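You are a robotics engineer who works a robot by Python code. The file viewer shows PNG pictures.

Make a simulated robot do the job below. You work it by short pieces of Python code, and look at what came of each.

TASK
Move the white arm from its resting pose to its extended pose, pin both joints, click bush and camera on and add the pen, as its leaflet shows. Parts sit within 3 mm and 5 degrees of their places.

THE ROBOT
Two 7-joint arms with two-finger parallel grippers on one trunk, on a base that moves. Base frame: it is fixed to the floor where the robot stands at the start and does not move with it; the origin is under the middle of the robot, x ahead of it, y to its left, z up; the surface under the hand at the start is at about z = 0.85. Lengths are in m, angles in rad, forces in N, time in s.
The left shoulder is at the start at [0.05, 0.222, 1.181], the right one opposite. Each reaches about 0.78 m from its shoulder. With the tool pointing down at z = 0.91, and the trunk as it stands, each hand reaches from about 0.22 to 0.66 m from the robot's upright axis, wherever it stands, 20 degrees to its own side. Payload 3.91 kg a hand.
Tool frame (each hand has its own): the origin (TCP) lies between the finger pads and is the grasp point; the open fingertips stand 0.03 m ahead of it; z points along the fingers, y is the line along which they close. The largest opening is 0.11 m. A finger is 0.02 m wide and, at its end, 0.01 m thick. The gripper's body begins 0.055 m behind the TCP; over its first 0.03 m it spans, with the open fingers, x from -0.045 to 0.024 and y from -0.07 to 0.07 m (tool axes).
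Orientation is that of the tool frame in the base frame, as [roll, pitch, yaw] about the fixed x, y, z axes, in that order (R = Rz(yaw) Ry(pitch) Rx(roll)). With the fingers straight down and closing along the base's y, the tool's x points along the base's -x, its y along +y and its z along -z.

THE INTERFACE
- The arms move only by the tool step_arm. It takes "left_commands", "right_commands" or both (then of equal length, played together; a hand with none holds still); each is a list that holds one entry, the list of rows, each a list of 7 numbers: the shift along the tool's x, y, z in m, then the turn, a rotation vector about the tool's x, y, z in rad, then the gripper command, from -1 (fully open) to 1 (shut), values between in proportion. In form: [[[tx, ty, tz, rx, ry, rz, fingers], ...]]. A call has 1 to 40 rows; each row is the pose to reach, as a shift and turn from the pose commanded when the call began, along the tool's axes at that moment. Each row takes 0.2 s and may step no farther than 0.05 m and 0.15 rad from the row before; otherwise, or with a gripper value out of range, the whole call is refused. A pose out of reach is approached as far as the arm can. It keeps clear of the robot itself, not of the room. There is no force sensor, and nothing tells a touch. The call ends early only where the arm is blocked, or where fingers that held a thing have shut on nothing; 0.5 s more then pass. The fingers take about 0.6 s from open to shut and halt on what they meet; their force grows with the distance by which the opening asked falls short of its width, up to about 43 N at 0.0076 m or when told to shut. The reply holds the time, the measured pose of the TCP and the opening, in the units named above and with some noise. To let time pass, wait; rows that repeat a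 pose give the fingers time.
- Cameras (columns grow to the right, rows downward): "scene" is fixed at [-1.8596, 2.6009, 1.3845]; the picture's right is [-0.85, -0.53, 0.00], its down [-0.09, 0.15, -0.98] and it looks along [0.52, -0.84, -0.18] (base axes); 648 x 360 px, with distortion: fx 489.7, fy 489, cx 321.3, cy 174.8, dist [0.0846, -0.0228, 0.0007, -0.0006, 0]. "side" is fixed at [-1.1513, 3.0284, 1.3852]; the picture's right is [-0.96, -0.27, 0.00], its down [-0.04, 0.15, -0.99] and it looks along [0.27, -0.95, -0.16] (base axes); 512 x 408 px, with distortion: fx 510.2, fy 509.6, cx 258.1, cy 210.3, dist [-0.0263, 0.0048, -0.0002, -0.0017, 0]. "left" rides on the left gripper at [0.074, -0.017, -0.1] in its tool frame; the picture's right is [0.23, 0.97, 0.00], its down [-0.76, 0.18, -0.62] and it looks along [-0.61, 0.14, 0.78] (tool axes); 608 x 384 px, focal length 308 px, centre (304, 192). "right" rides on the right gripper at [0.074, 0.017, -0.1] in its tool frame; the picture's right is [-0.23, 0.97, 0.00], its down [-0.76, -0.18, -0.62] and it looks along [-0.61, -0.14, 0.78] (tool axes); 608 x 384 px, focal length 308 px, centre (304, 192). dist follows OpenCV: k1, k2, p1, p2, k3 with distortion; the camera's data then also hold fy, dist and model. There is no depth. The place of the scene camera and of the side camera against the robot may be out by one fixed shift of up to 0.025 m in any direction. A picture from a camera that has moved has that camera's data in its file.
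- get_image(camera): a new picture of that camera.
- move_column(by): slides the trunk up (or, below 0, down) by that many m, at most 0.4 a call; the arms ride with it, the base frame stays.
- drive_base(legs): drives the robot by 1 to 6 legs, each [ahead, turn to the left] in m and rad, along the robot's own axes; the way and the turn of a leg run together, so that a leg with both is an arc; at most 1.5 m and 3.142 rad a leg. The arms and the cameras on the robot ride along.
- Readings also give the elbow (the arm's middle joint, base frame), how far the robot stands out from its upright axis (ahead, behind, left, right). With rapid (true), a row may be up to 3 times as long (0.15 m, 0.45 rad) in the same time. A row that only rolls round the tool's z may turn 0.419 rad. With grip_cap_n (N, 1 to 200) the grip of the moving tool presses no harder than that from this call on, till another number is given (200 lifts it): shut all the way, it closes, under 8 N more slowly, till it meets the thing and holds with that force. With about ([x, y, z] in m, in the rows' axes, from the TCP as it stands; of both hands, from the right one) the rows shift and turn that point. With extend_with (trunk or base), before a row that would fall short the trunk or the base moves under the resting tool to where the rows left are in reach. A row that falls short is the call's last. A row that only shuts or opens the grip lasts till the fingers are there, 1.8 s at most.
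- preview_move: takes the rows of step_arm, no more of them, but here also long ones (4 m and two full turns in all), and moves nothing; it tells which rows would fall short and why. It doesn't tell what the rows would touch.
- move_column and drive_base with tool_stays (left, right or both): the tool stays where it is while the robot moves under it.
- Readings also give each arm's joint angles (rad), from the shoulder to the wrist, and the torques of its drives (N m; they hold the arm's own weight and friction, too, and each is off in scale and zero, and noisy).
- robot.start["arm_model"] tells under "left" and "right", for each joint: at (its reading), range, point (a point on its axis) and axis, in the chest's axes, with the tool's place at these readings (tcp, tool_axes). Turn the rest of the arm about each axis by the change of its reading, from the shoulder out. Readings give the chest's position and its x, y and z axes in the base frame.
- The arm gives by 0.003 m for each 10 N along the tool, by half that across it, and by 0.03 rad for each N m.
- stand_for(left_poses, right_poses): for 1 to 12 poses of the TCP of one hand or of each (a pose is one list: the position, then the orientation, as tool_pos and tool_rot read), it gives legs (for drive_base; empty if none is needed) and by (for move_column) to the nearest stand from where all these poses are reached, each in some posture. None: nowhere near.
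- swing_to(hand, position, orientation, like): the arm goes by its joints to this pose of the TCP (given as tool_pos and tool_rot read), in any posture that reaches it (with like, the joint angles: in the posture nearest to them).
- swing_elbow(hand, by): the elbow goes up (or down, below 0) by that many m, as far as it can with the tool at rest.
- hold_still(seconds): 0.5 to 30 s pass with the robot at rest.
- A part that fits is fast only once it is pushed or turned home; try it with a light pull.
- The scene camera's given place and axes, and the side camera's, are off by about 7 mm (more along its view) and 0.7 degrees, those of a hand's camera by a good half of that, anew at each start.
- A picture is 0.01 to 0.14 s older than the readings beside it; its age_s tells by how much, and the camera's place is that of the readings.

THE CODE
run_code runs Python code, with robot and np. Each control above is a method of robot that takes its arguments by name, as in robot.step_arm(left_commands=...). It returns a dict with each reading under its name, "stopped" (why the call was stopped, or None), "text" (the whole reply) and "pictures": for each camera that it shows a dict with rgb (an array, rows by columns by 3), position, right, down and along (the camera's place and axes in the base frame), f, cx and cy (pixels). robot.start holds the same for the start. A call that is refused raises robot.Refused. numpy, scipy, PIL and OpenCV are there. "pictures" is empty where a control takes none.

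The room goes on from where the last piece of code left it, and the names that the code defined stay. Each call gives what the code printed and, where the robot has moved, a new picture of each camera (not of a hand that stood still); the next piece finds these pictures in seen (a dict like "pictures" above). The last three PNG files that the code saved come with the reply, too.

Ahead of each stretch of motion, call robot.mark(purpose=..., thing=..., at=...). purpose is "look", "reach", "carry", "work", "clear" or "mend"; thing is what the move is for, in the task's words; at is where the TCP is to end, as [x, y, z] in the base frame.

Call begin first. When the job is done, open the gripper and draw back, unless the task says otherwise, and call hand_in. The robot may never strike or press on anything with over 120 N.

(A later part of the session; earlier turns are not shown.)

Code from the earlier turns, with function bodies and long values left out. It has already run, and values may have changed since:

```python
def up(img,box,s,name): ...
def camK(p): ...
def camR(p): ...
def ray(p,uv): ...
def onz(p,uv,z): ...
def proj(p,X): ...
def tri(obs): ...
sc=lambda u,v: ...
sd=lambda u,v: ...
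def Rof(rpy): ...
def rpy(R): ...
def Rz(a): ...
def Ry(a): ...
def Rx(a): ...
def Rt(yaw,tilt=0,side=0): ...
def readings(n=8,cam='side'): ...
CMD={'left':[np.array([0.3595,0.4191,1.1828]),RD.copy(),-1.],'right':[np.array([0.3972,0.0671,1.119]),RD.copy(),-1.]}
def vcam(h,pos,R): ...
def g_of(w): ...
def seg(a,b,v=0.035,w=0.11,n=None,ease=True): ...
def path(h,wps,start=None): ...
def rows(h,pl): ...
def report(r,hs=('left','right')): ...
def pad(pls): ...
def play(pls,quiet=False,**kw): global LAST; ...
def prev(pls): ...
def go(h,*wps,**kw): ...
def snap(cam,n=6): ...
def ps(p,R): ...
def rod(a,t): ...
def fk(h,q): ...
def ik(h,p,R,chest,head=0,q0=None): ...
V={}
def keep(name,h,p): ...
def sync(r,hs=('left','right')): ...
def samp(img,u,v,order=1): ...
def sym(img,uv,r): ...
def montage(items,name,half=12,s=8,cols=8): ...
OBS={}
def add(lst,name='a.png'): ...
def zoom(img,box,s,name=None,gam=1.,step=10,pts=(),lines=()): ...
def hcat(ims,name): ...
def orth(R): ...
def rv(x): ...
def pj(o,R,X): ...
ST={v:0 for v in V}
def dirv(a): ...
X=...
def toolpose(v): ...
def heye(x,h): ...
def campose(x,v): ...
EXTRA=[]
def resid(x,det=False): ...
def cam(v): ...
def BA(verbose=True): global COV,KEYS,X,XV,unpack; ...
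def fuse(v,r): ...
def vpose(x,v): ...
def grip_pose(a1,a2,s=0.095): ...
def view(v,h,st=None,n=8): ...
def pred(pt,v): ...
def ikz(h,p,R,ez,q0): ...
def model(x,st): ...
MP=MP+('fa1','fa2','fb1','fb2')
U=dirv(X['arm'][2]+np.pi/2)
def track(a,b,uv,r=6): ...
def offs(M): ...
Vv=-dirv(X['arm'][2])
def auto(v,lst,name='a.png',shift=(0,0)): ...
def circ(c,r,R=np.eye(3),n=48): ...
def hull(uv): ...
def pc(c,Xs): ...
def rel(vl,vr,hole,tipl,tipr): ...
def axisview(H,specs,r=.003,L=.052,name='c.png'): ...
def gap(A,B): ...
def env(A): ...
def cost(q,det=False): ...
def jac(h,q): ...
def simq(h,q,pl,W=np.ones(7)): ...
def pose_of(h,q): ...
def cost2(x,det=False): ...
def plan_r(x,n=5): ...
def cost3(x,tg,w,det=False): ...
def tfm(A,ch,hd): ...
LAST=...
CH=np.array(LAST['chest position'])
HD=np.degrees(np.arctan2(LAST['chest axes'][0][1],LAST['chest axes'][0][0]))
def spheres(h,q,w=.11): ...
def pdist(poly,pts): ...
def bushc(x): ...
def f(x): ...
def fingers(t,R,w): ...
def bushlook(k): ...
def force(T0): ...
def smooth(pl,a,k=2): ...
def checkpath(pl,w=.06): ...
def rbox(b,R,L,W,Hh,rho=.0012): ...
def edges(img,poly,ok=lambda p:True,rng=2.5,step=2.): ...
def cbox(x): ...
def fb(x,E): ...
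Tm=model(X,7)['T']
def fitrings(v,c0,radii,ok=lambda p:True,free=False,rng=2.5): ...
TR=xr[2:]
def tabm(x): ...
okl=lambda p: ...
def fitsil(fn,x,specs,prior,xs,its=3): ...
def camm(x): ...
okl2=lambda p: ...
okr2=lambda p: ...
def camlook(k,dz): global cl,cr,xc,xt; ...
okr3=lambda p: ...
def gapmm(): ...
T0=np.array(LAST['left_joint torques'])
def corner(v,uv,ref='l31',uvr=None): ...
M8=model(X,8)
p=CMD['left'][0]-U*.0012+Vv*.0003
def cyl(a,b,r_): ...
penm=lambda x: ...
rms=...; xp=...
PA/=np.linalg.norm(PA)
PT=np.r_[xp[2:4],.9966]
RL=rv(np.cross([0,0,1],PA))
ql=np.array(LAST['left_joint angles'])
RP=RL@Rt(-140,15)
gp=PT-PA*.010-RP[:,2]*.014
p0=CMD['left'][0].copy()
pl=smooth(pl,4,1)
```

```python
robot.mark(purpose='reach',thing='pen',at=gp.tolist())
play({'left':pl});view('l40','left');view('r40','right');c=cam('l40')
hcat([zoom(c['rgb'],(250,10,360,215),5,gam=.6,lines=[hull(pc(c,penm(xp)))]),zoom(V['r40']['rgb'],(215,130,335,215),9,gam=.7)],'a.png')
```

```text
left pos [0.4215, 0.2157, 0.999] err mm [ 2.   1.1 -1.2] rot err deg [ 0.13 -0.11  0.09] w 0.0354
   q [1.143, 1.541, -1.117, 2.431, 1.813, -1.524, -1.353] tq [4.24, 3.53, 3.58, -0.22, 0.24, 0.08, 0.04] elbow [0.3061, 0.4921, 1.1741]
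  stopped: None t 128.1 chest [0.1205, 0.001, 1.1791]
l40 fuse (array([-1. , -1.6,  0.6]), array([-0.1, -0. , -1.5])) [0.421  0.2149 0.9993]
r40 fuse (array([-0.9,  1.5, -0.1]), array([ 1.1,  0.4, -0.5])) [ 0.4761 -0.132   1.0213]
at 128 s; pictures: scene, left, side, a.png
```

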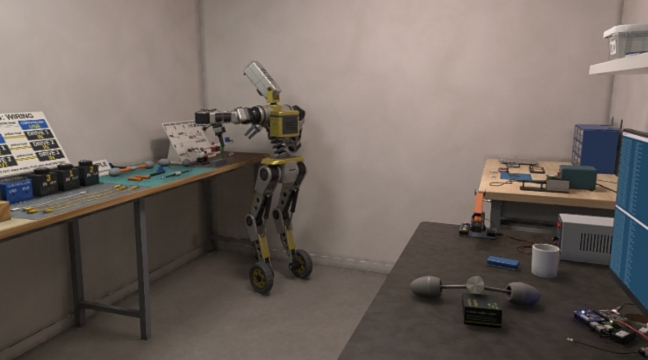

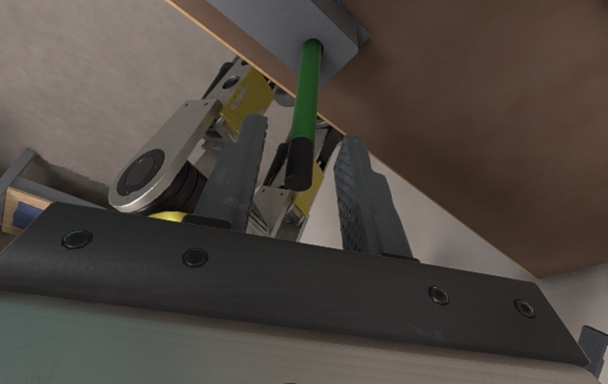

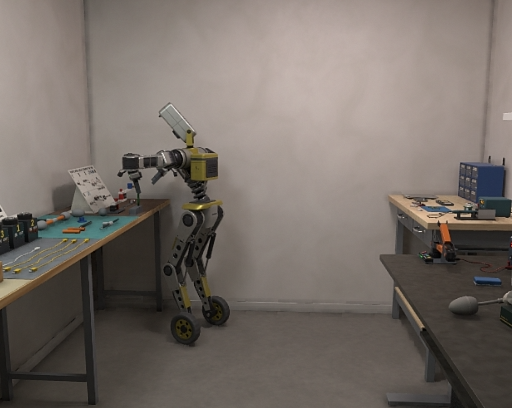

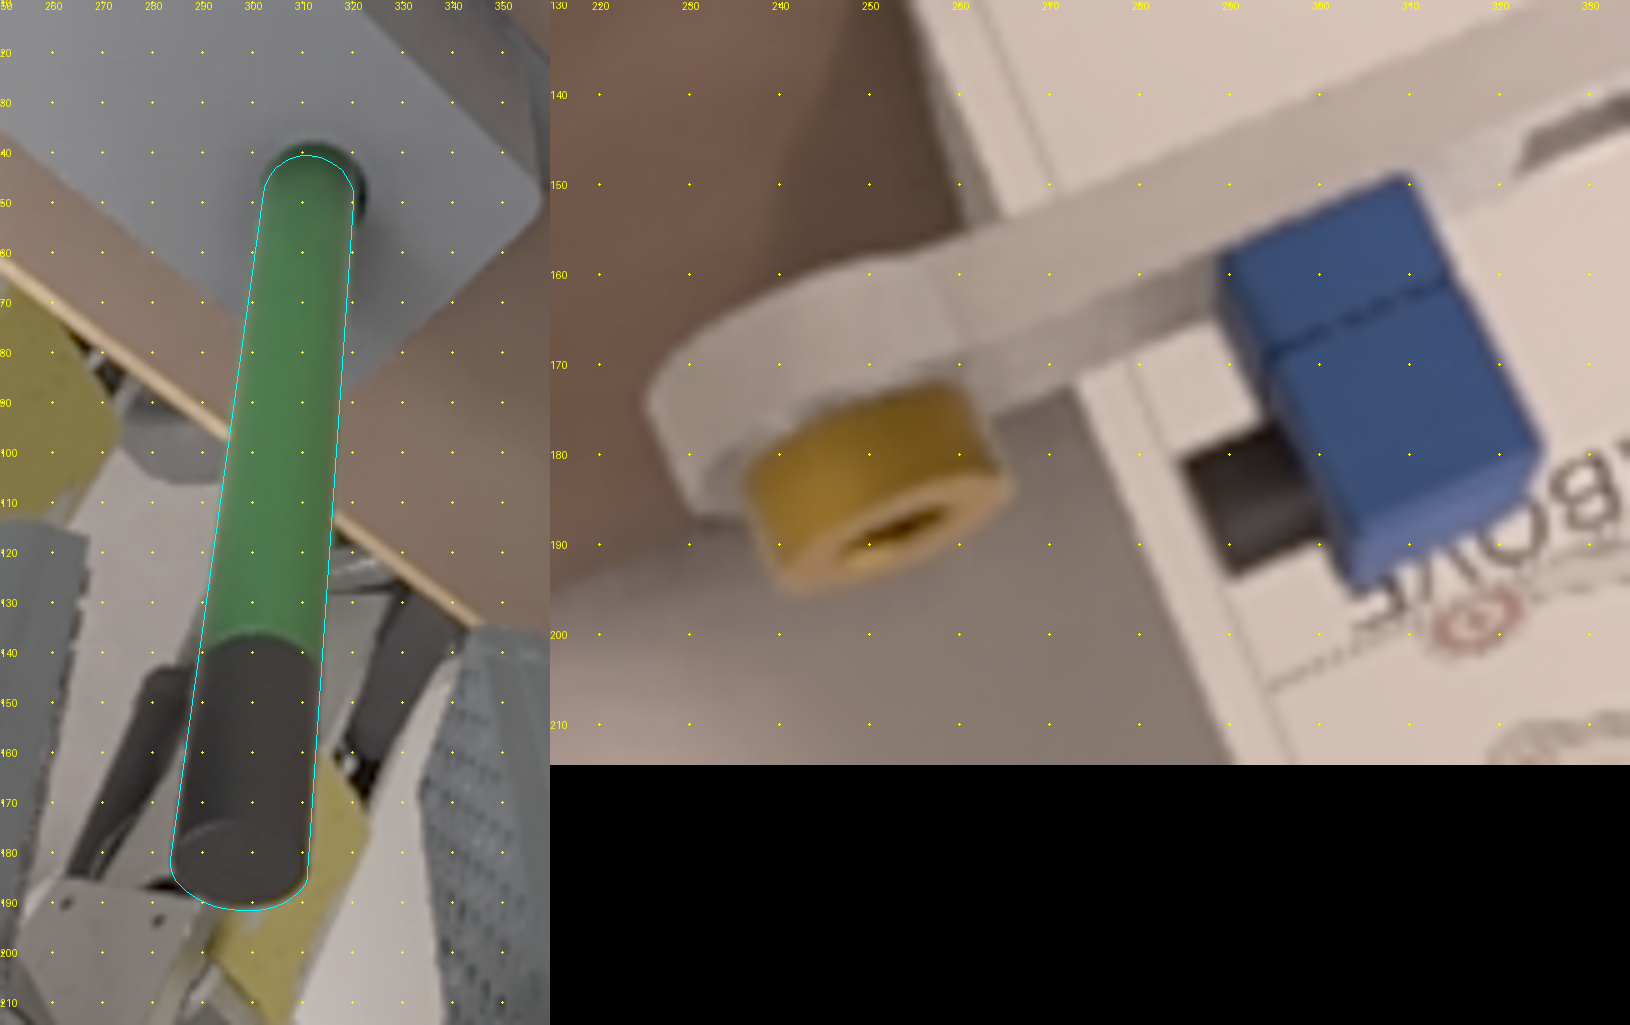

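```python
t,R=vpose(X,'l40');PTL=R.T@(PT-t);PAL=R.T@PA;print(PTL,PAL)
gp=CMD['left'][0]+R[:,1]*PTL[1];PTL[1]=0
go('left',dict(p=gp,g=g_of(.015),n=3),dict(g=1.,n=1))
view('l41','left')
TIP=model(X,9)['TIP']-U*.0006;RP2=Rt(-78,15)
hp=np.r_[TIP[:2],.9966+.130]-RP2@PTL-[.001,0,0]
pl=path('left',[dict(p=gp+PA*.045,n=5),dict(p=gp+[.04,-.03,.155],R=Rt(-130,15),n=5,ease=False),dict(p=hp+[0,0,.036],R=RP2,n=12),dict(p=hp,n=4)])
pl=smooth(pl,5,1);checkpath(pl,.012);t=prev({'left':pl});print(t)
if t.startswith('every') and .007<LAST['left_width']<.013 and not LAST['stopped']:
    robot.mark(purpose='carry',thing='pen',at=hp.tolist())
    play({'left':pl});view('l42','left');view('r42','right');cl,cr=cam('l42'),cam('r42')
    hcat([zoom(cl['rgb'],(265,0,365,205),5,gam=.7,pts=[pc(cl,TIP+[0,0,.012])]),zoom(cr['rgb'],(220,160,300,250),11,gam=.7,pts=[pc(cr,TIP+[0,0,.012])])],'a.png')
```

```text
[-0.0041 -0.0007  0.0038] [-0.256  -0.0005 -0.9667]
left pos [0.4209, 0.2154, 0.9992] err mm [ 1.8  0.2 -1. ] rot err deg [ 0.11 -0.34  0.13] w 0.0105
   q [1.141, 1.55, -1.115, 2.438, 1.813, -1.518, -1.356] tq [4.69, 3.44, 3.51, -0.02, 0.54, -0.21, 0.03] elbow [0.3013, 0.4949, 1.1771]
  stopped: None t 129.6 chest [0.1206, 0.001, 1.1791]
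l41 fuse (array([-2.3,  0.7,  0.7]), array([-1.3, -2.2, -2.2])) [0.4197 0.2158 0.9996]
{'wall': 0.215, 'table': 0.12, 'leaf': 0.191, 'kit': -0.011, 'body': 0.158, 'right': 0.131, 'e': -0.0} [ 1.7   0.18 -1.3   1.13  1.61 -1.63 -0.18]
every row is in reach
left pos [0.6451, -0.1103, 1.1287] err mm [ 1.3  0.2 -0.5] rot err deg [-0.05  0.19 -0.01] w 0.0105
   q [1.721, 0.187, -1.347, 1.129, 1.651, -1.604, -0.183] tq [14.5, 1.4, 4.85, -0.08, 0.08, 0.35, -0.02] elbow [0.5074, 0.183, 1.23]
  stopped: None t 135.2 chest [0.1202, 0.0012, 1.1808]
l42 fuse (array([-2.3,  0.5, -0.5]), array([-0. ,  0.4,  0.4])) [ 0.644  -0.11    1.1285]
r42 fuse (array([-0.9,  1.4, -0.1]), array([ 1.1,  0.8, -0.5])) [ 0.4761 -0.1321  1.0211]
at 135 s; pictures: scene, left, side, a.png
```

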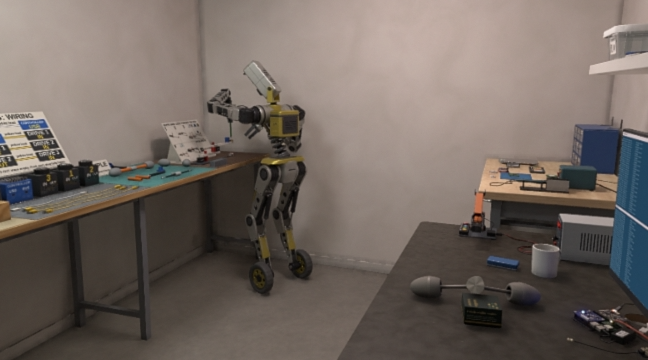

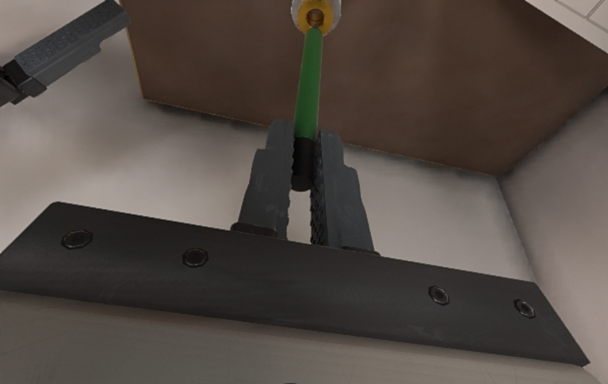

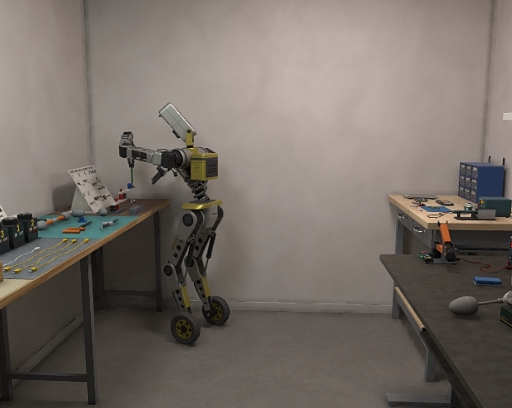

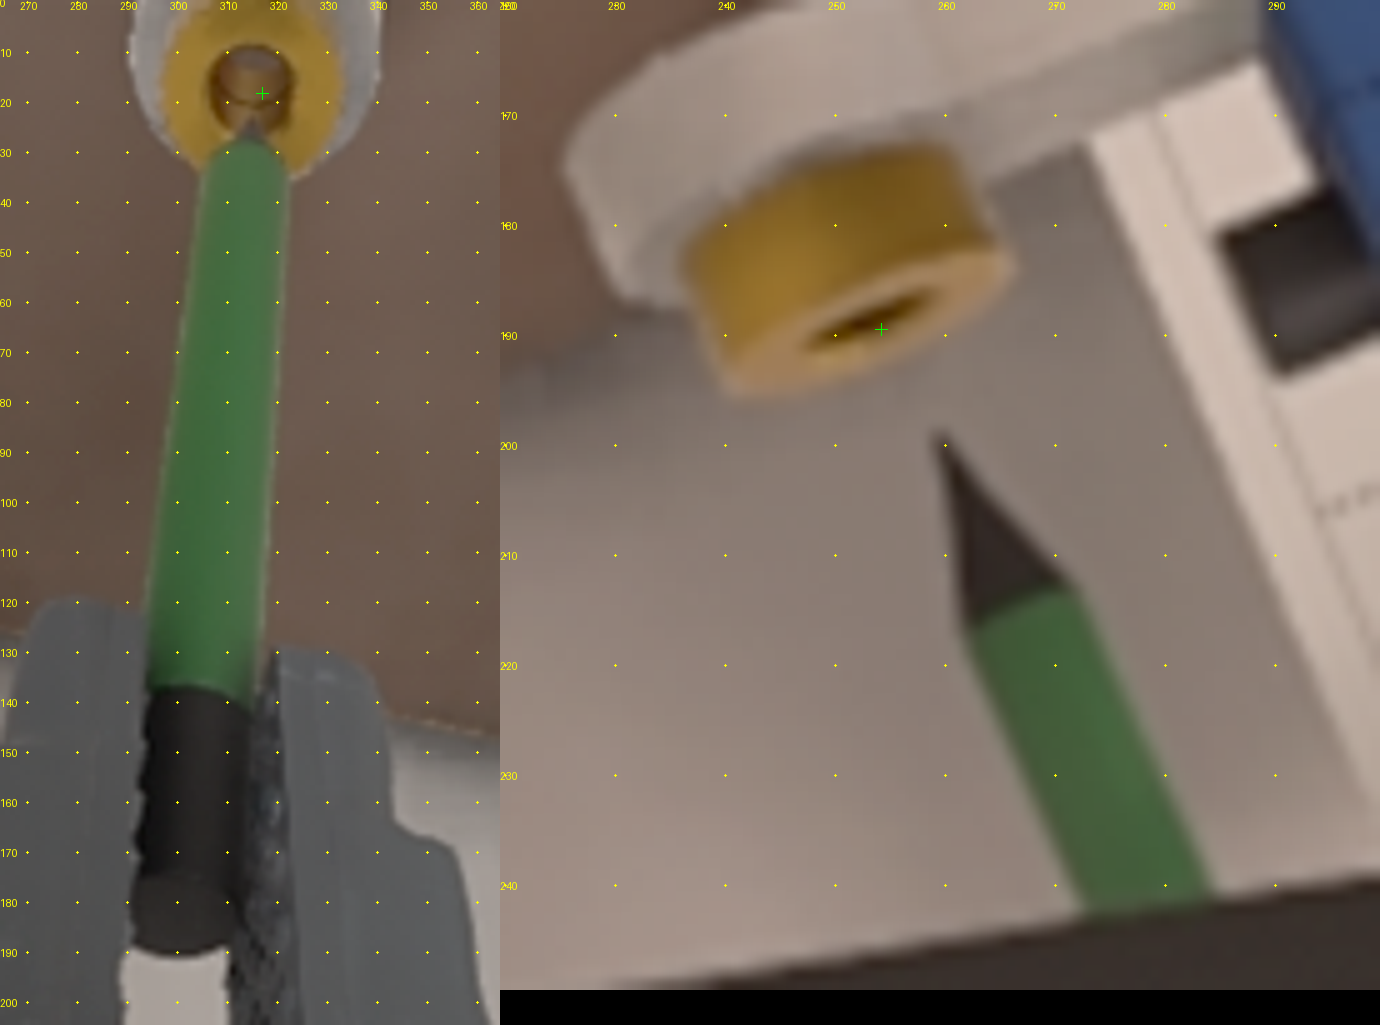

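```python
model1=model
def model(x,st):
    m=model1(x,st);m['BT']=m['TIP']+[0,0,x['bh'][0]];return m
MP=MP+('BT',);X['bh']=np.array([.0115]);EXTRA.append(lambda x:(x['bh']-.0115)/.0007);EXTRA.append(lambda x:(x['st9'][1]-x['st8'][1])/.005)
OBS[('BT','l42')]=np.array([314.8,17.3]);OBS[('BT','r42')]=np.array([253.1,188.6]);OBS[('BT','r30')]=np.array([254.0,190.5])
auto('r42',[('T',10)],'b.png');OBS[('E','r42')]=OBS[('E','r20')]+track(V['r20']['rgb'],V['r42']['rgb'],(404,108),8)
for k,uv in(('fb1',(299.5,70)),('fb2',(336,79))): OBS[(k,'l39')]=corner('l39',uv,uvr=OBS[(k,'l31')])
OBS[('T','l39')]=fitrings('l39',Tm,TR[1:],ok=lambda p:p[0]<282.5-(p[1]-80)*.2)[1]
BA(('st9','vl42','vr42','bh'));M9=model(X,9);offs(M9);cl,cr=cam('l42'),cam('r42')
H,T=rel('l42','r42','BT',(314.8,22.3),(259.2,198.2))
t,R=vpose(X,'l42');top=t+R@PTL
pen2=lambda x:cyl(np.r_[x[:2],T[2]+.016],np.r_[x[2:5]],x[5])
xq,E,rms=fitsil(pen2,np.r_[T[:2],top,.0056],[(cl,lambda p:40<p[1]<118 or p[1]>187),(cr,lambda p:218<p[1]<238)],lambda y:[(y[4]-top[2])/.0005],np.full(6,.001))
ax=np.r_[xq[2:4]-xq[:2],xq[4]-T[2]-.016];ax/=np.linalg.norm(ax);tip=np.r_[xq[:2],T[2]+.016]-ax*.016
print(xq,rms,'lean',np.degrees(ax[:2]),'tip-hole',(tip-H)*1e3,'len',xq[4]-T[2],'hole-target',(H-M9['T'])*1e3)
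```

```text
cost 135.6 dof 295
st9 [-0.0001 -0.    ] +- [0.0029 0.0075]
bh [0.0112] +- [0.0003]
vl42 [ 0.0005  0.0002  0.      0.0001 -0.0003  0.    ] +- [0.0005 0.0005 0.0007 0.0015 0.0015 0.0015]
vr42 [-0.0001  0.0006  0.      0.0003  0.      0.0006] +- [0.0005 0.0004 0.0004 0.0013 0.0014 0.0014]
{'lefte': [0.4, 0.2, -0.9, -0.2], 'righte': [-0.7, -0.1, 0.6, -0.1], ('Sh', 'r4'): [0.1, -0.8]}
off mm: H1-B1 -0.01 H2-B2 0.0 E 0.17 TIP -0.06
hole [ 0.6448 -0.1155  0.9697] [array([ 0. , -0.1]), array([-0.,  0.])] tip [ 0.6446 -0.1139  0.981 ] [array([ 0. , -0.1]), array([-0.1,  0.1])] 
 tip-hole mm [-0.1824  1.6128 11.24  ] tip in tool [ 0.0344 -0.0002  0.1435] hole in tool [ 0.0357 -0.0004  0.1548]
[ 0.6441 -0.1139  0.6458 -0.1144  1.1258  0.0056] 0.5565619364343359 lean [ 0.7632 -0.229 ] tip-hole [-0.893   1.7177 11.2415] len 0.14485232794375114 hole-target [ -0.1199   0.0212 100.0124]
at 135 s; pictures: b.png
```

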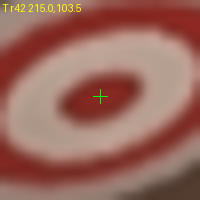

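```python
TL=R.T@((T+tip)/2-t);p0,R0=CMD['left'][0],CMD['left'][1]
R1=orth(rv(np.cross(ax,[0,0,1])*.7)@R0);d=(T+tip)/2-H
p1=p0+R0@TL-[d[0],d[1],0]-R1@TL
T0=np.array(LAST['left_joint torques'])
robot.mark(purpose='work',thing='pen through the bush',at=(p1-[0,0,.111]).tolist())
go('left',dict(p=p1-[0,0,.010],R=R1,n=3,ease=False),dict(p=p1-[0,0,.045],n=7,ease=False));print(force(T0))
def penlook(k):
    global cl,cr
    view('l'+k,'left');view('r'+k,'right');cl,cr=cam('l'+k),cam('r'+k)
    print('pen in grip',track(V['l42']['rgb'],cl['rgb'],(304,138),9),'T',track(V['r42']['rgb'],cr['rgb'],(205,104),8),'camera',track(V['r42']['rgb'],cr['rgb'],(305,170),16))
    hcat([zoom(cl['rgb'],(250,0,370,205),5,gam=.7),zoom(cr['rgb'],(180,65,330,235),6,gam=.7)],'a.png')
penlook('43')
```

```text
left pos [0.6438, -0.111, 1.0847] err mm [0.8 0.7 0.5] rot err deg [-0.07 -0.11  0.2 ] w 0.0105
   q [1.639, 0.218, -1.374, 1.21, 1.592, -1.527, -0.155] tq [14.25, 0.93, 5.0, 0.14, 0.09, 0.32, -0.05] elbow [0.5128, 0.1935, 1.204]
  stopped: None t 137.5 chest [0.1202, 0.0012, 1.1808]
[-0.5 -0.7 -0.3]
l43 fuse (array([-2.1, -0. ,  0.3]), array([-0. ,  2.5, -2. ])) [ 0.6428 -0.111   1.0848]
r43 fuse (array([-0.9,  1.5, -0.1]), array([ 1.2,  0.4, -0.5])) [ 0.4761 -0.132   1.0213]
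pen in grip [ 0.0297 -0.0504] T [-0.1237 -0.2494] camera [-0.1943 -0.0836]
at 138 s; pictures: scene, left, side, a.png
```

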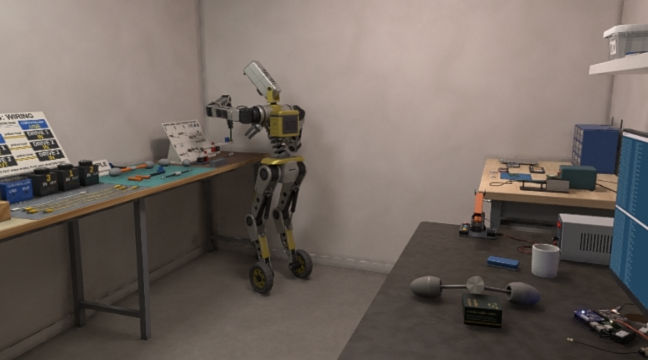

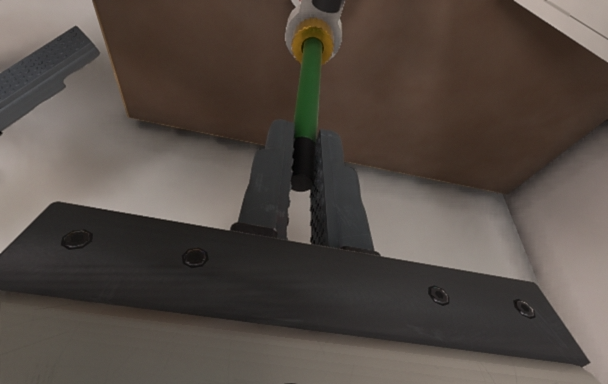

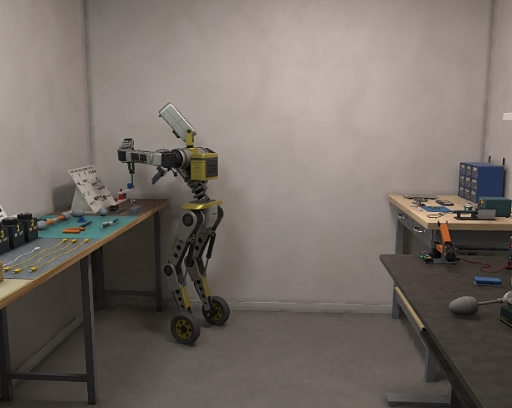

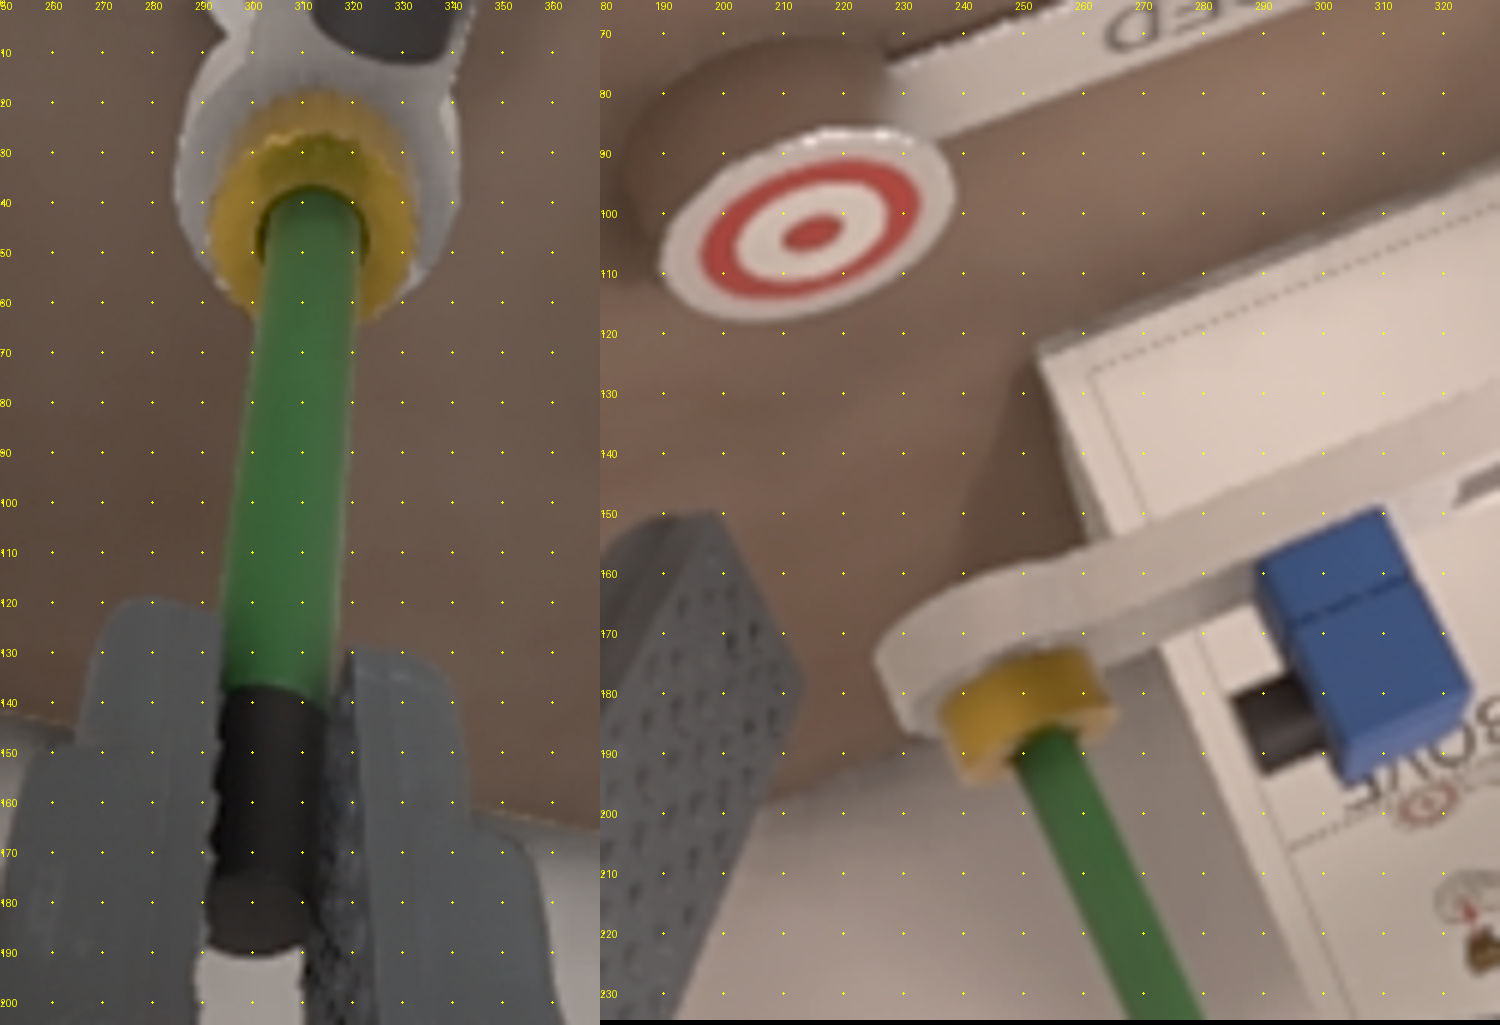

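```python
go('left',dict(p=p1-[0,0,.109],n=9));print(force(T0));penlook('44')
hcat([zoom(cl['rgb'],(265,0,345,130),7,gam=.7),zoom(cr['rgb'],(195,85,245,140),16,gam=.7,pts=[OBS[('T','r42')]])],'b.png')
```

```text
left pos [0.6439, -0.1119, 1.0205] err mm [ 0.9 -0.2  0.3] rot err deg [-0.01 -0.1   0.2 ] w 0.0105
   q [1.534, 0.239, -1.436, 1.253, 1.529, -1.412, -0.148] tq [14.51, 0.7, 5.15, 0.35, 0.04, 0.33, 0.01] elbow [0.5132, 0.198, 1.1745]
  stopped: None t 139.7 chest [0.1202, 0.0011, 1.1821]
[-0.9 -0.8  0.3]
l44 fuse (array([-1. ,  0.6,  0.4]), array([-0.4,  1.6, -2.2])) [ 0.6434 -0.1116  1.0207]
r44 fuse (array([-0.9,  1.5, -0.1]), array([ 1. ,  0.6, -0.5])) [ 0.4761 -0.132   1.0213]
pen in grip [-0.1488 -0.1058] T [-0.0699 -0.2039] camera [-0.0647 -0.0802]
at 140 s; pictures: scene, left, side, a.png, b.png
```

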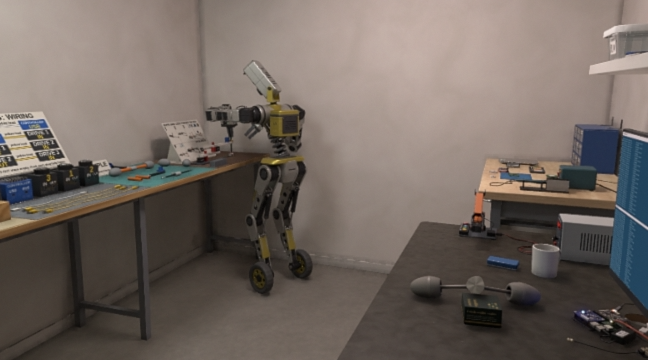

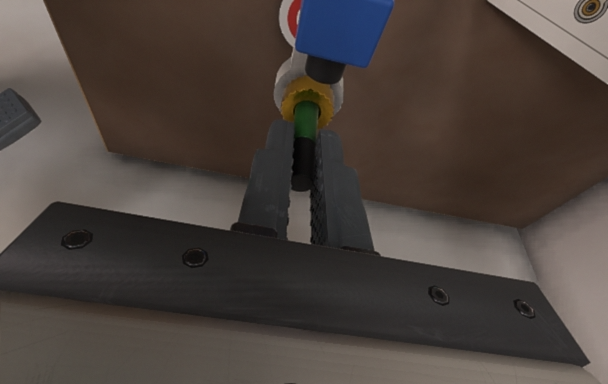

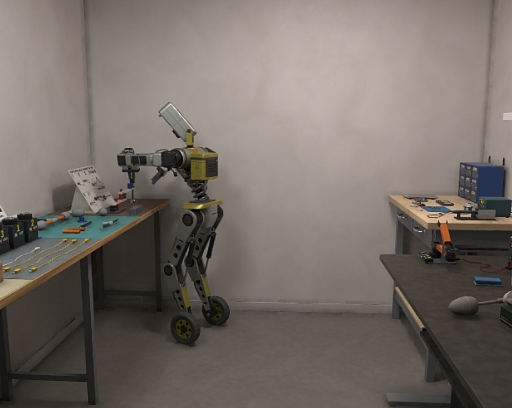

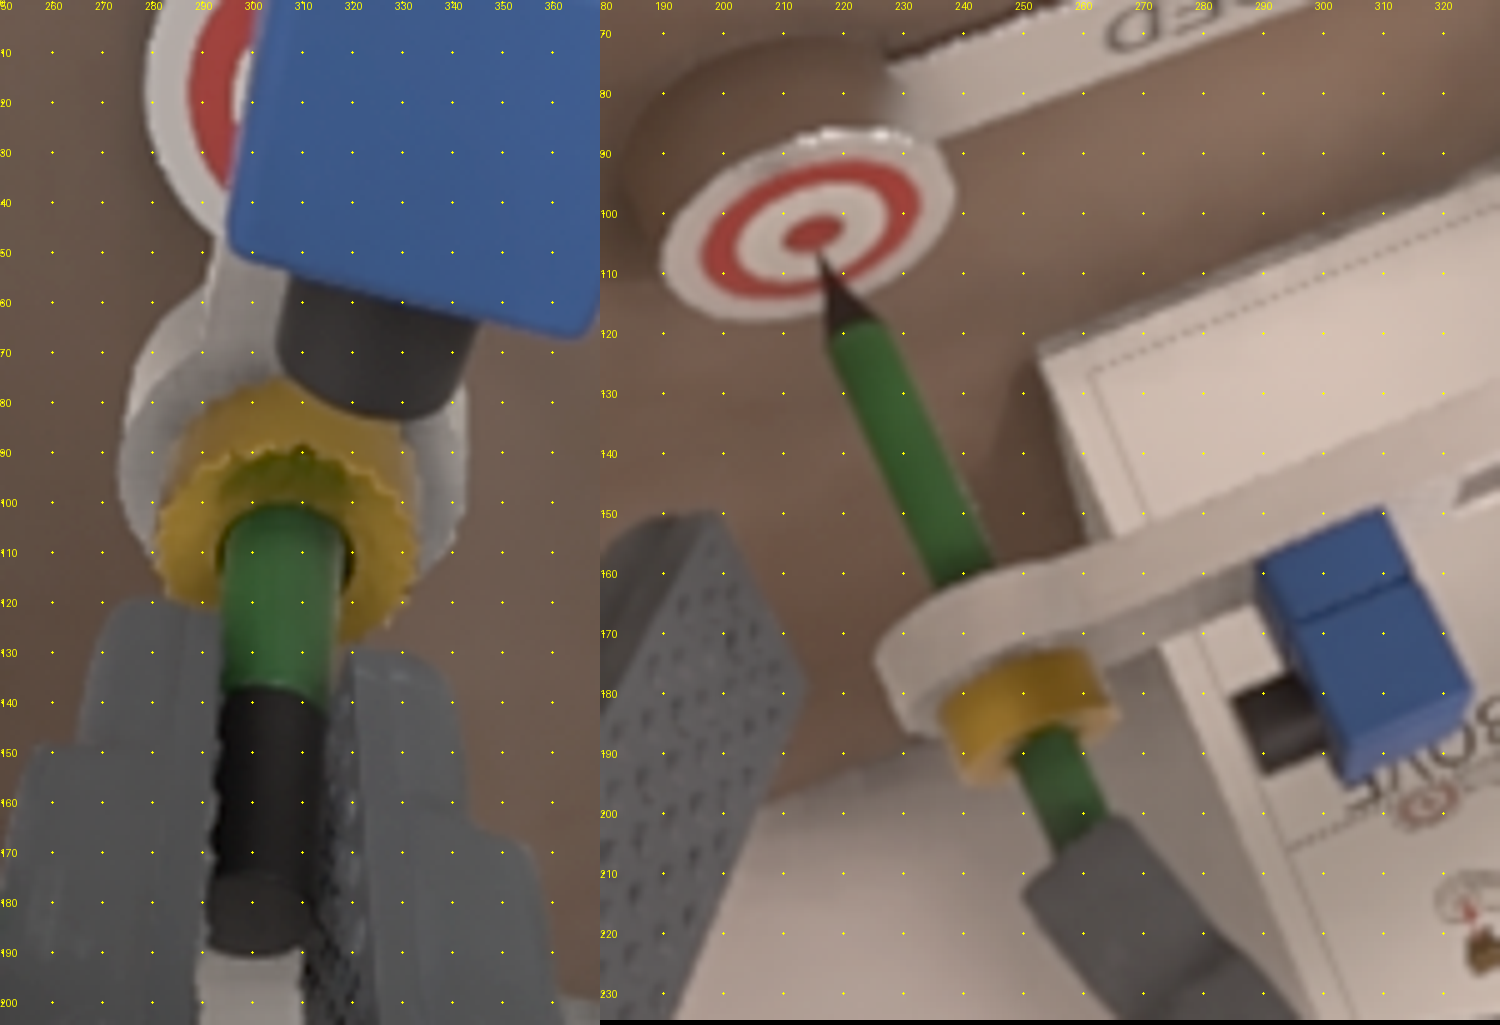

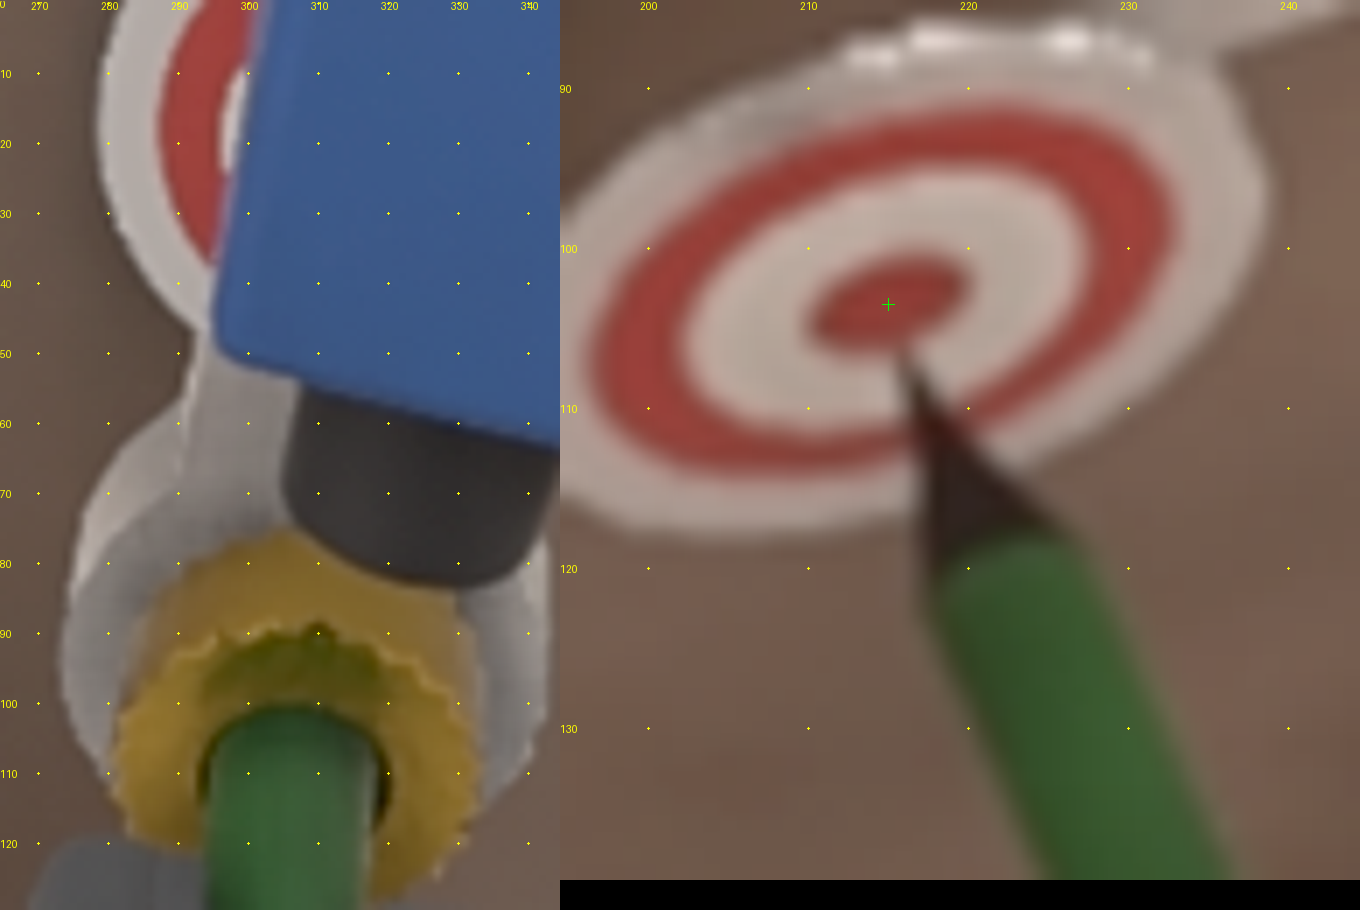

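```python
p=CMD['left'][0]-[0,0,.0032]
go('left',dict(p=p,n=2),dict(n=1),dict(g=g_of(.014),n=2),dict(g=g_of(.04),n=3));penlook('45')
hcat([zoom(cl['rgb'],(265,0,345,195),5,gam=.7),zoom(cr['rgb'],(195,85,245,140),16,gam=.7,pts=[OBS[('T','r42')]])],'b.png')
```

```text
left pos [0.6448, -0.1113, 1.0168] err mm [ 1.8  0.4 -0.2] rot err deg [-0.07 -0.11  0.2 ] w 0.04
   q [1.527, 0.241, -1.438, 1.255, 1.524, -1.407, -0.148] tq [14.61, 0.24, 4.89, 0.12, 0.06, 0.28, -0.01] elbow [0.5156, 0.203, 1.1705]
  stopped: None t 141.7 chest [0.1202, 0.0011, 1.1821]
l45 fuse (array([-2.4, -0.4,  2.2]), array([-0.4, -0.2, -2.3])) [ 0.6436 -0.1115  1.0179]
r45 fuse (array([-0.9,  1.6, -0.1]), array([ 1.1,  0.5, -0.4])) [ 0.4761 -0.132   1.0213]
pen in grip [1.7088 0.4412] T [-0.1178 -0.2335] camera [-0.1729 -0.096 ]
at 142 s; pictures: scene, left, side, a.png, b.png
```

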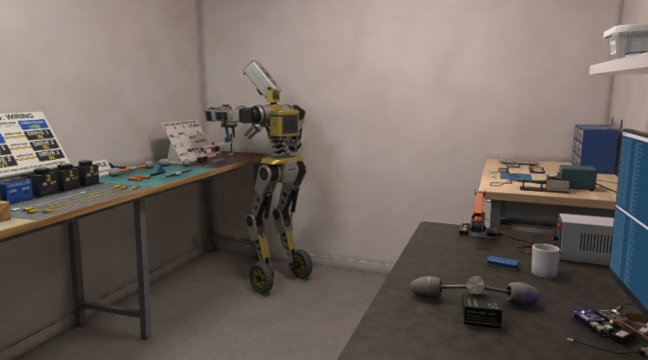

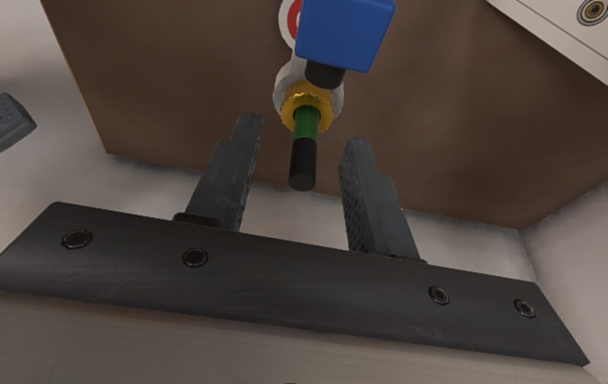

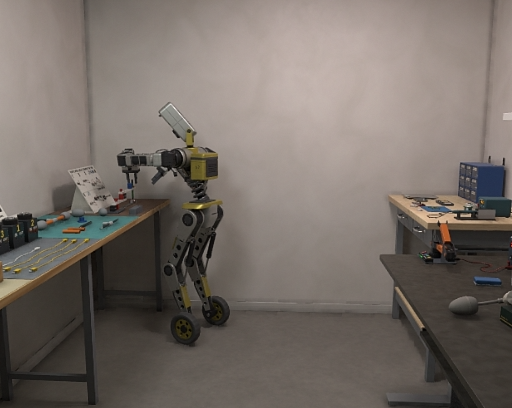

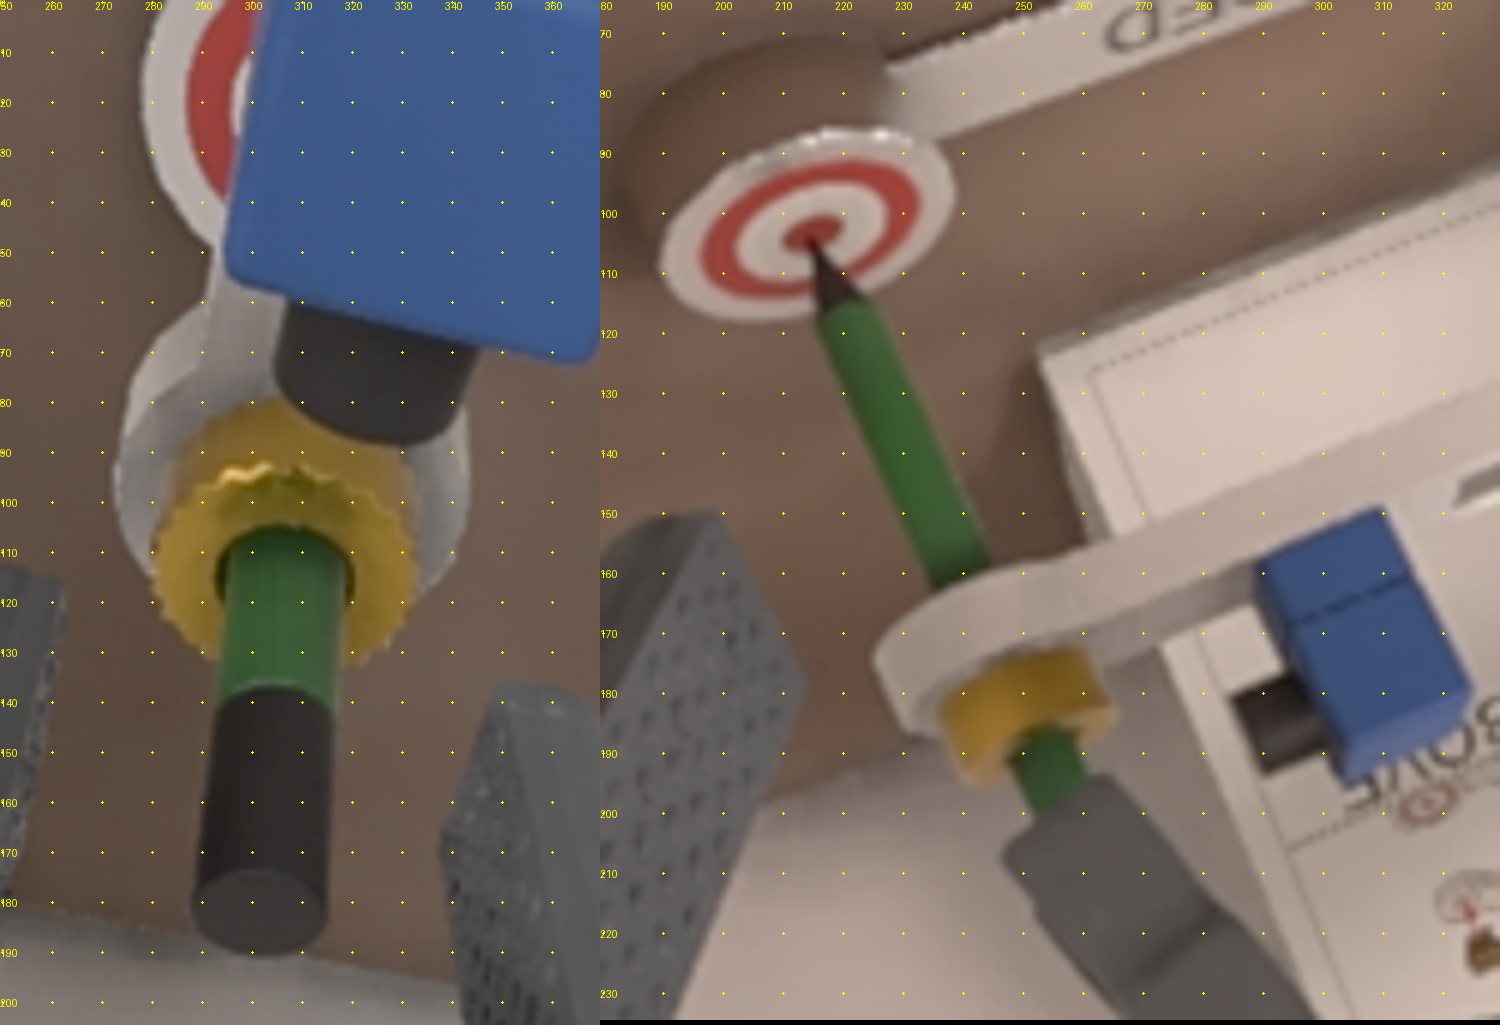

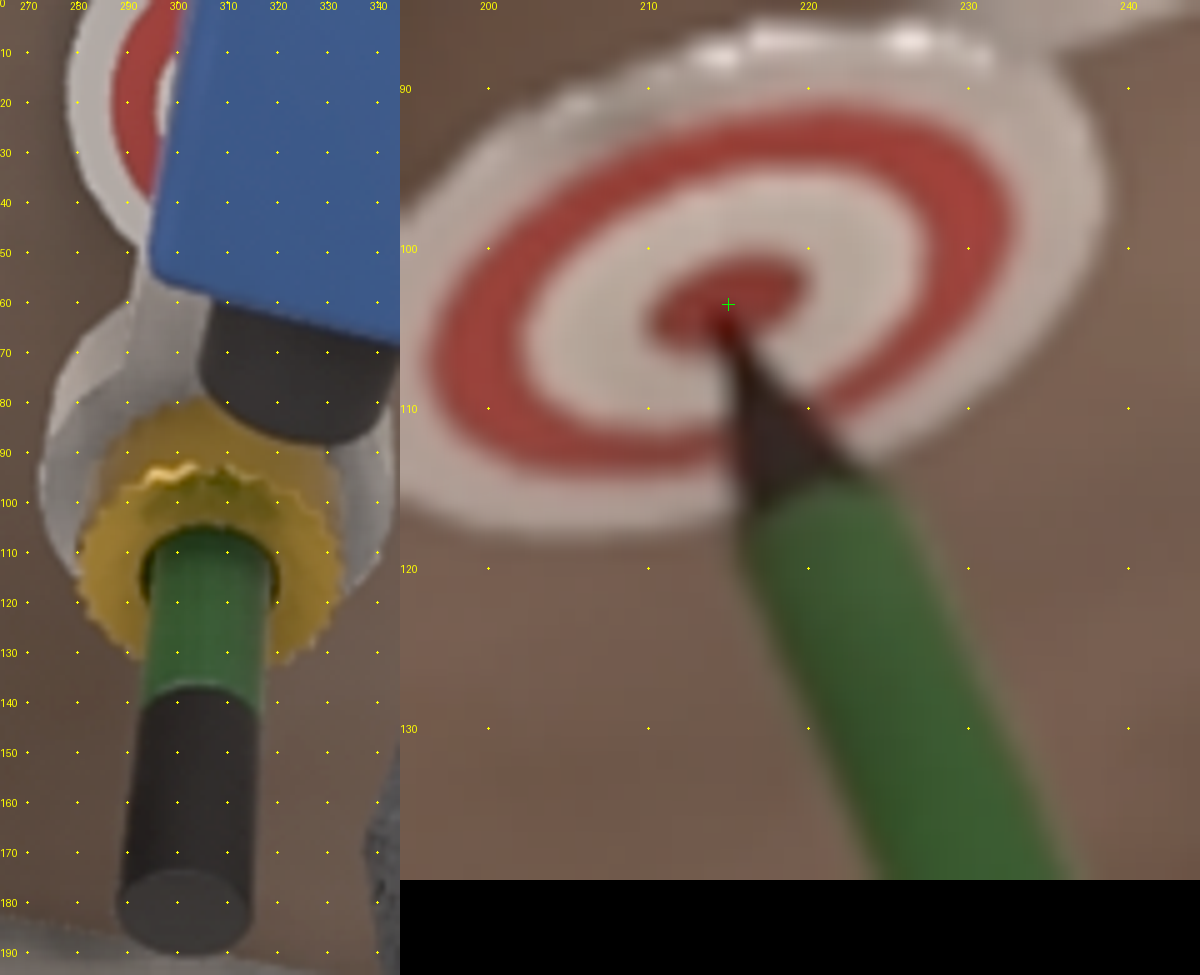

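```python
p0=CMD['left'][0].copy();ep=[.52,.22,1.17]
pl=path('left',[dict(p=p0+[0,0,.06],n=4),dict(p=ep,R=Rt(-55,9),g=-1.)]);checkpath(pl,.11);t=prev({'left':pl});print(t)
if t.startswith('every'):
    robot.mark(purpose='clear',thing='pen',at=ep)
    play({'left':pl})
view('l46','left');view('r46','right');cl,cr=cam('l46'),cam('r46')
print('T',track(V['r45']['rgb'],cr['rgb'],(215,108),10),'camera',track(V['r45']['rgb'],cr['rgb'],(305,170),16))
print('pins vs r21',track(V['r21']['rgb'],cr['rgb'],(457,100),10),track(V['r21']['rgb'],cr['rgb'],(503,36),10),'servo',track(V['r21']['rgb'],cr['rgb'],(400,85),14))
print('right',env(spheres('right',np.array(LAST['right_joint angles']))))
up(np.rot90(cr['rgb'],2),(40,140,440,384),4,'a.png')
zoom(cl['rgb'],(200,0,480,240),5,'b.png',step=0,pts=pc(cl,[M9['T'],M9['T']+[0,0,.145],M9['H1']+[0,0,.018],M9['H2']+[0,0,.018],M9['E']]));
```

```text
{'wall': 0.214, 'table': 0.142, 'leaf': 0.103, 'kit': 0.04, 'body': 0.164, 'right': 0.055, 'e': -0.0} [ 1.81  1.26 -1.19  2.05  1.93 -1.91  0.14]
every row is in reach
left pos [0.5213, 0.2215, 1.1684] err mm [ 1.3  1.5 -1.6] rot err deg [-0.09  0.04 -0.17] w 0.1102
   q [1.789, 1.262, -1.166, 2.04, 1.923, -1.915, 0.122] tq [6.83, -0.98, 4.1, -1.52, 0.16, 0.13, -0.07] elbow [0.3772, 0.457, 1.2097]
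  stopped: None t 145.7 chest [0.1211, 0.001, 1.1804]
l46 fuse (array([-1.3,  0.9,  1.4]), array([-1.6,  1.3, -1.2])) [0.5206 0.2219 1.1691]
r46 fuse (array([-0.9,  1.5, -0.2]), array([0. , 2.2, 0. ])) [ 0.476  -0.132   1.0213]
T [-0.1913 -0.0029] camera [-0.2346  0.0003]
pins vs r21 [ 0.1892 -0.3063] [-0.2584 -0.136 ] servo [-0.1635 -0.3135]
right {'wall': np.float64(0.034942536169834726), 'table': np.float64(0.12210115625101804), 'leaf': np.float64(0.2682747659192153), 'kit': np.float64(0.10643073151053686), 'body': np.float64(0.11510058652117837)}
at 146 s; pictures: scene, left, side, a.png, b.png
```

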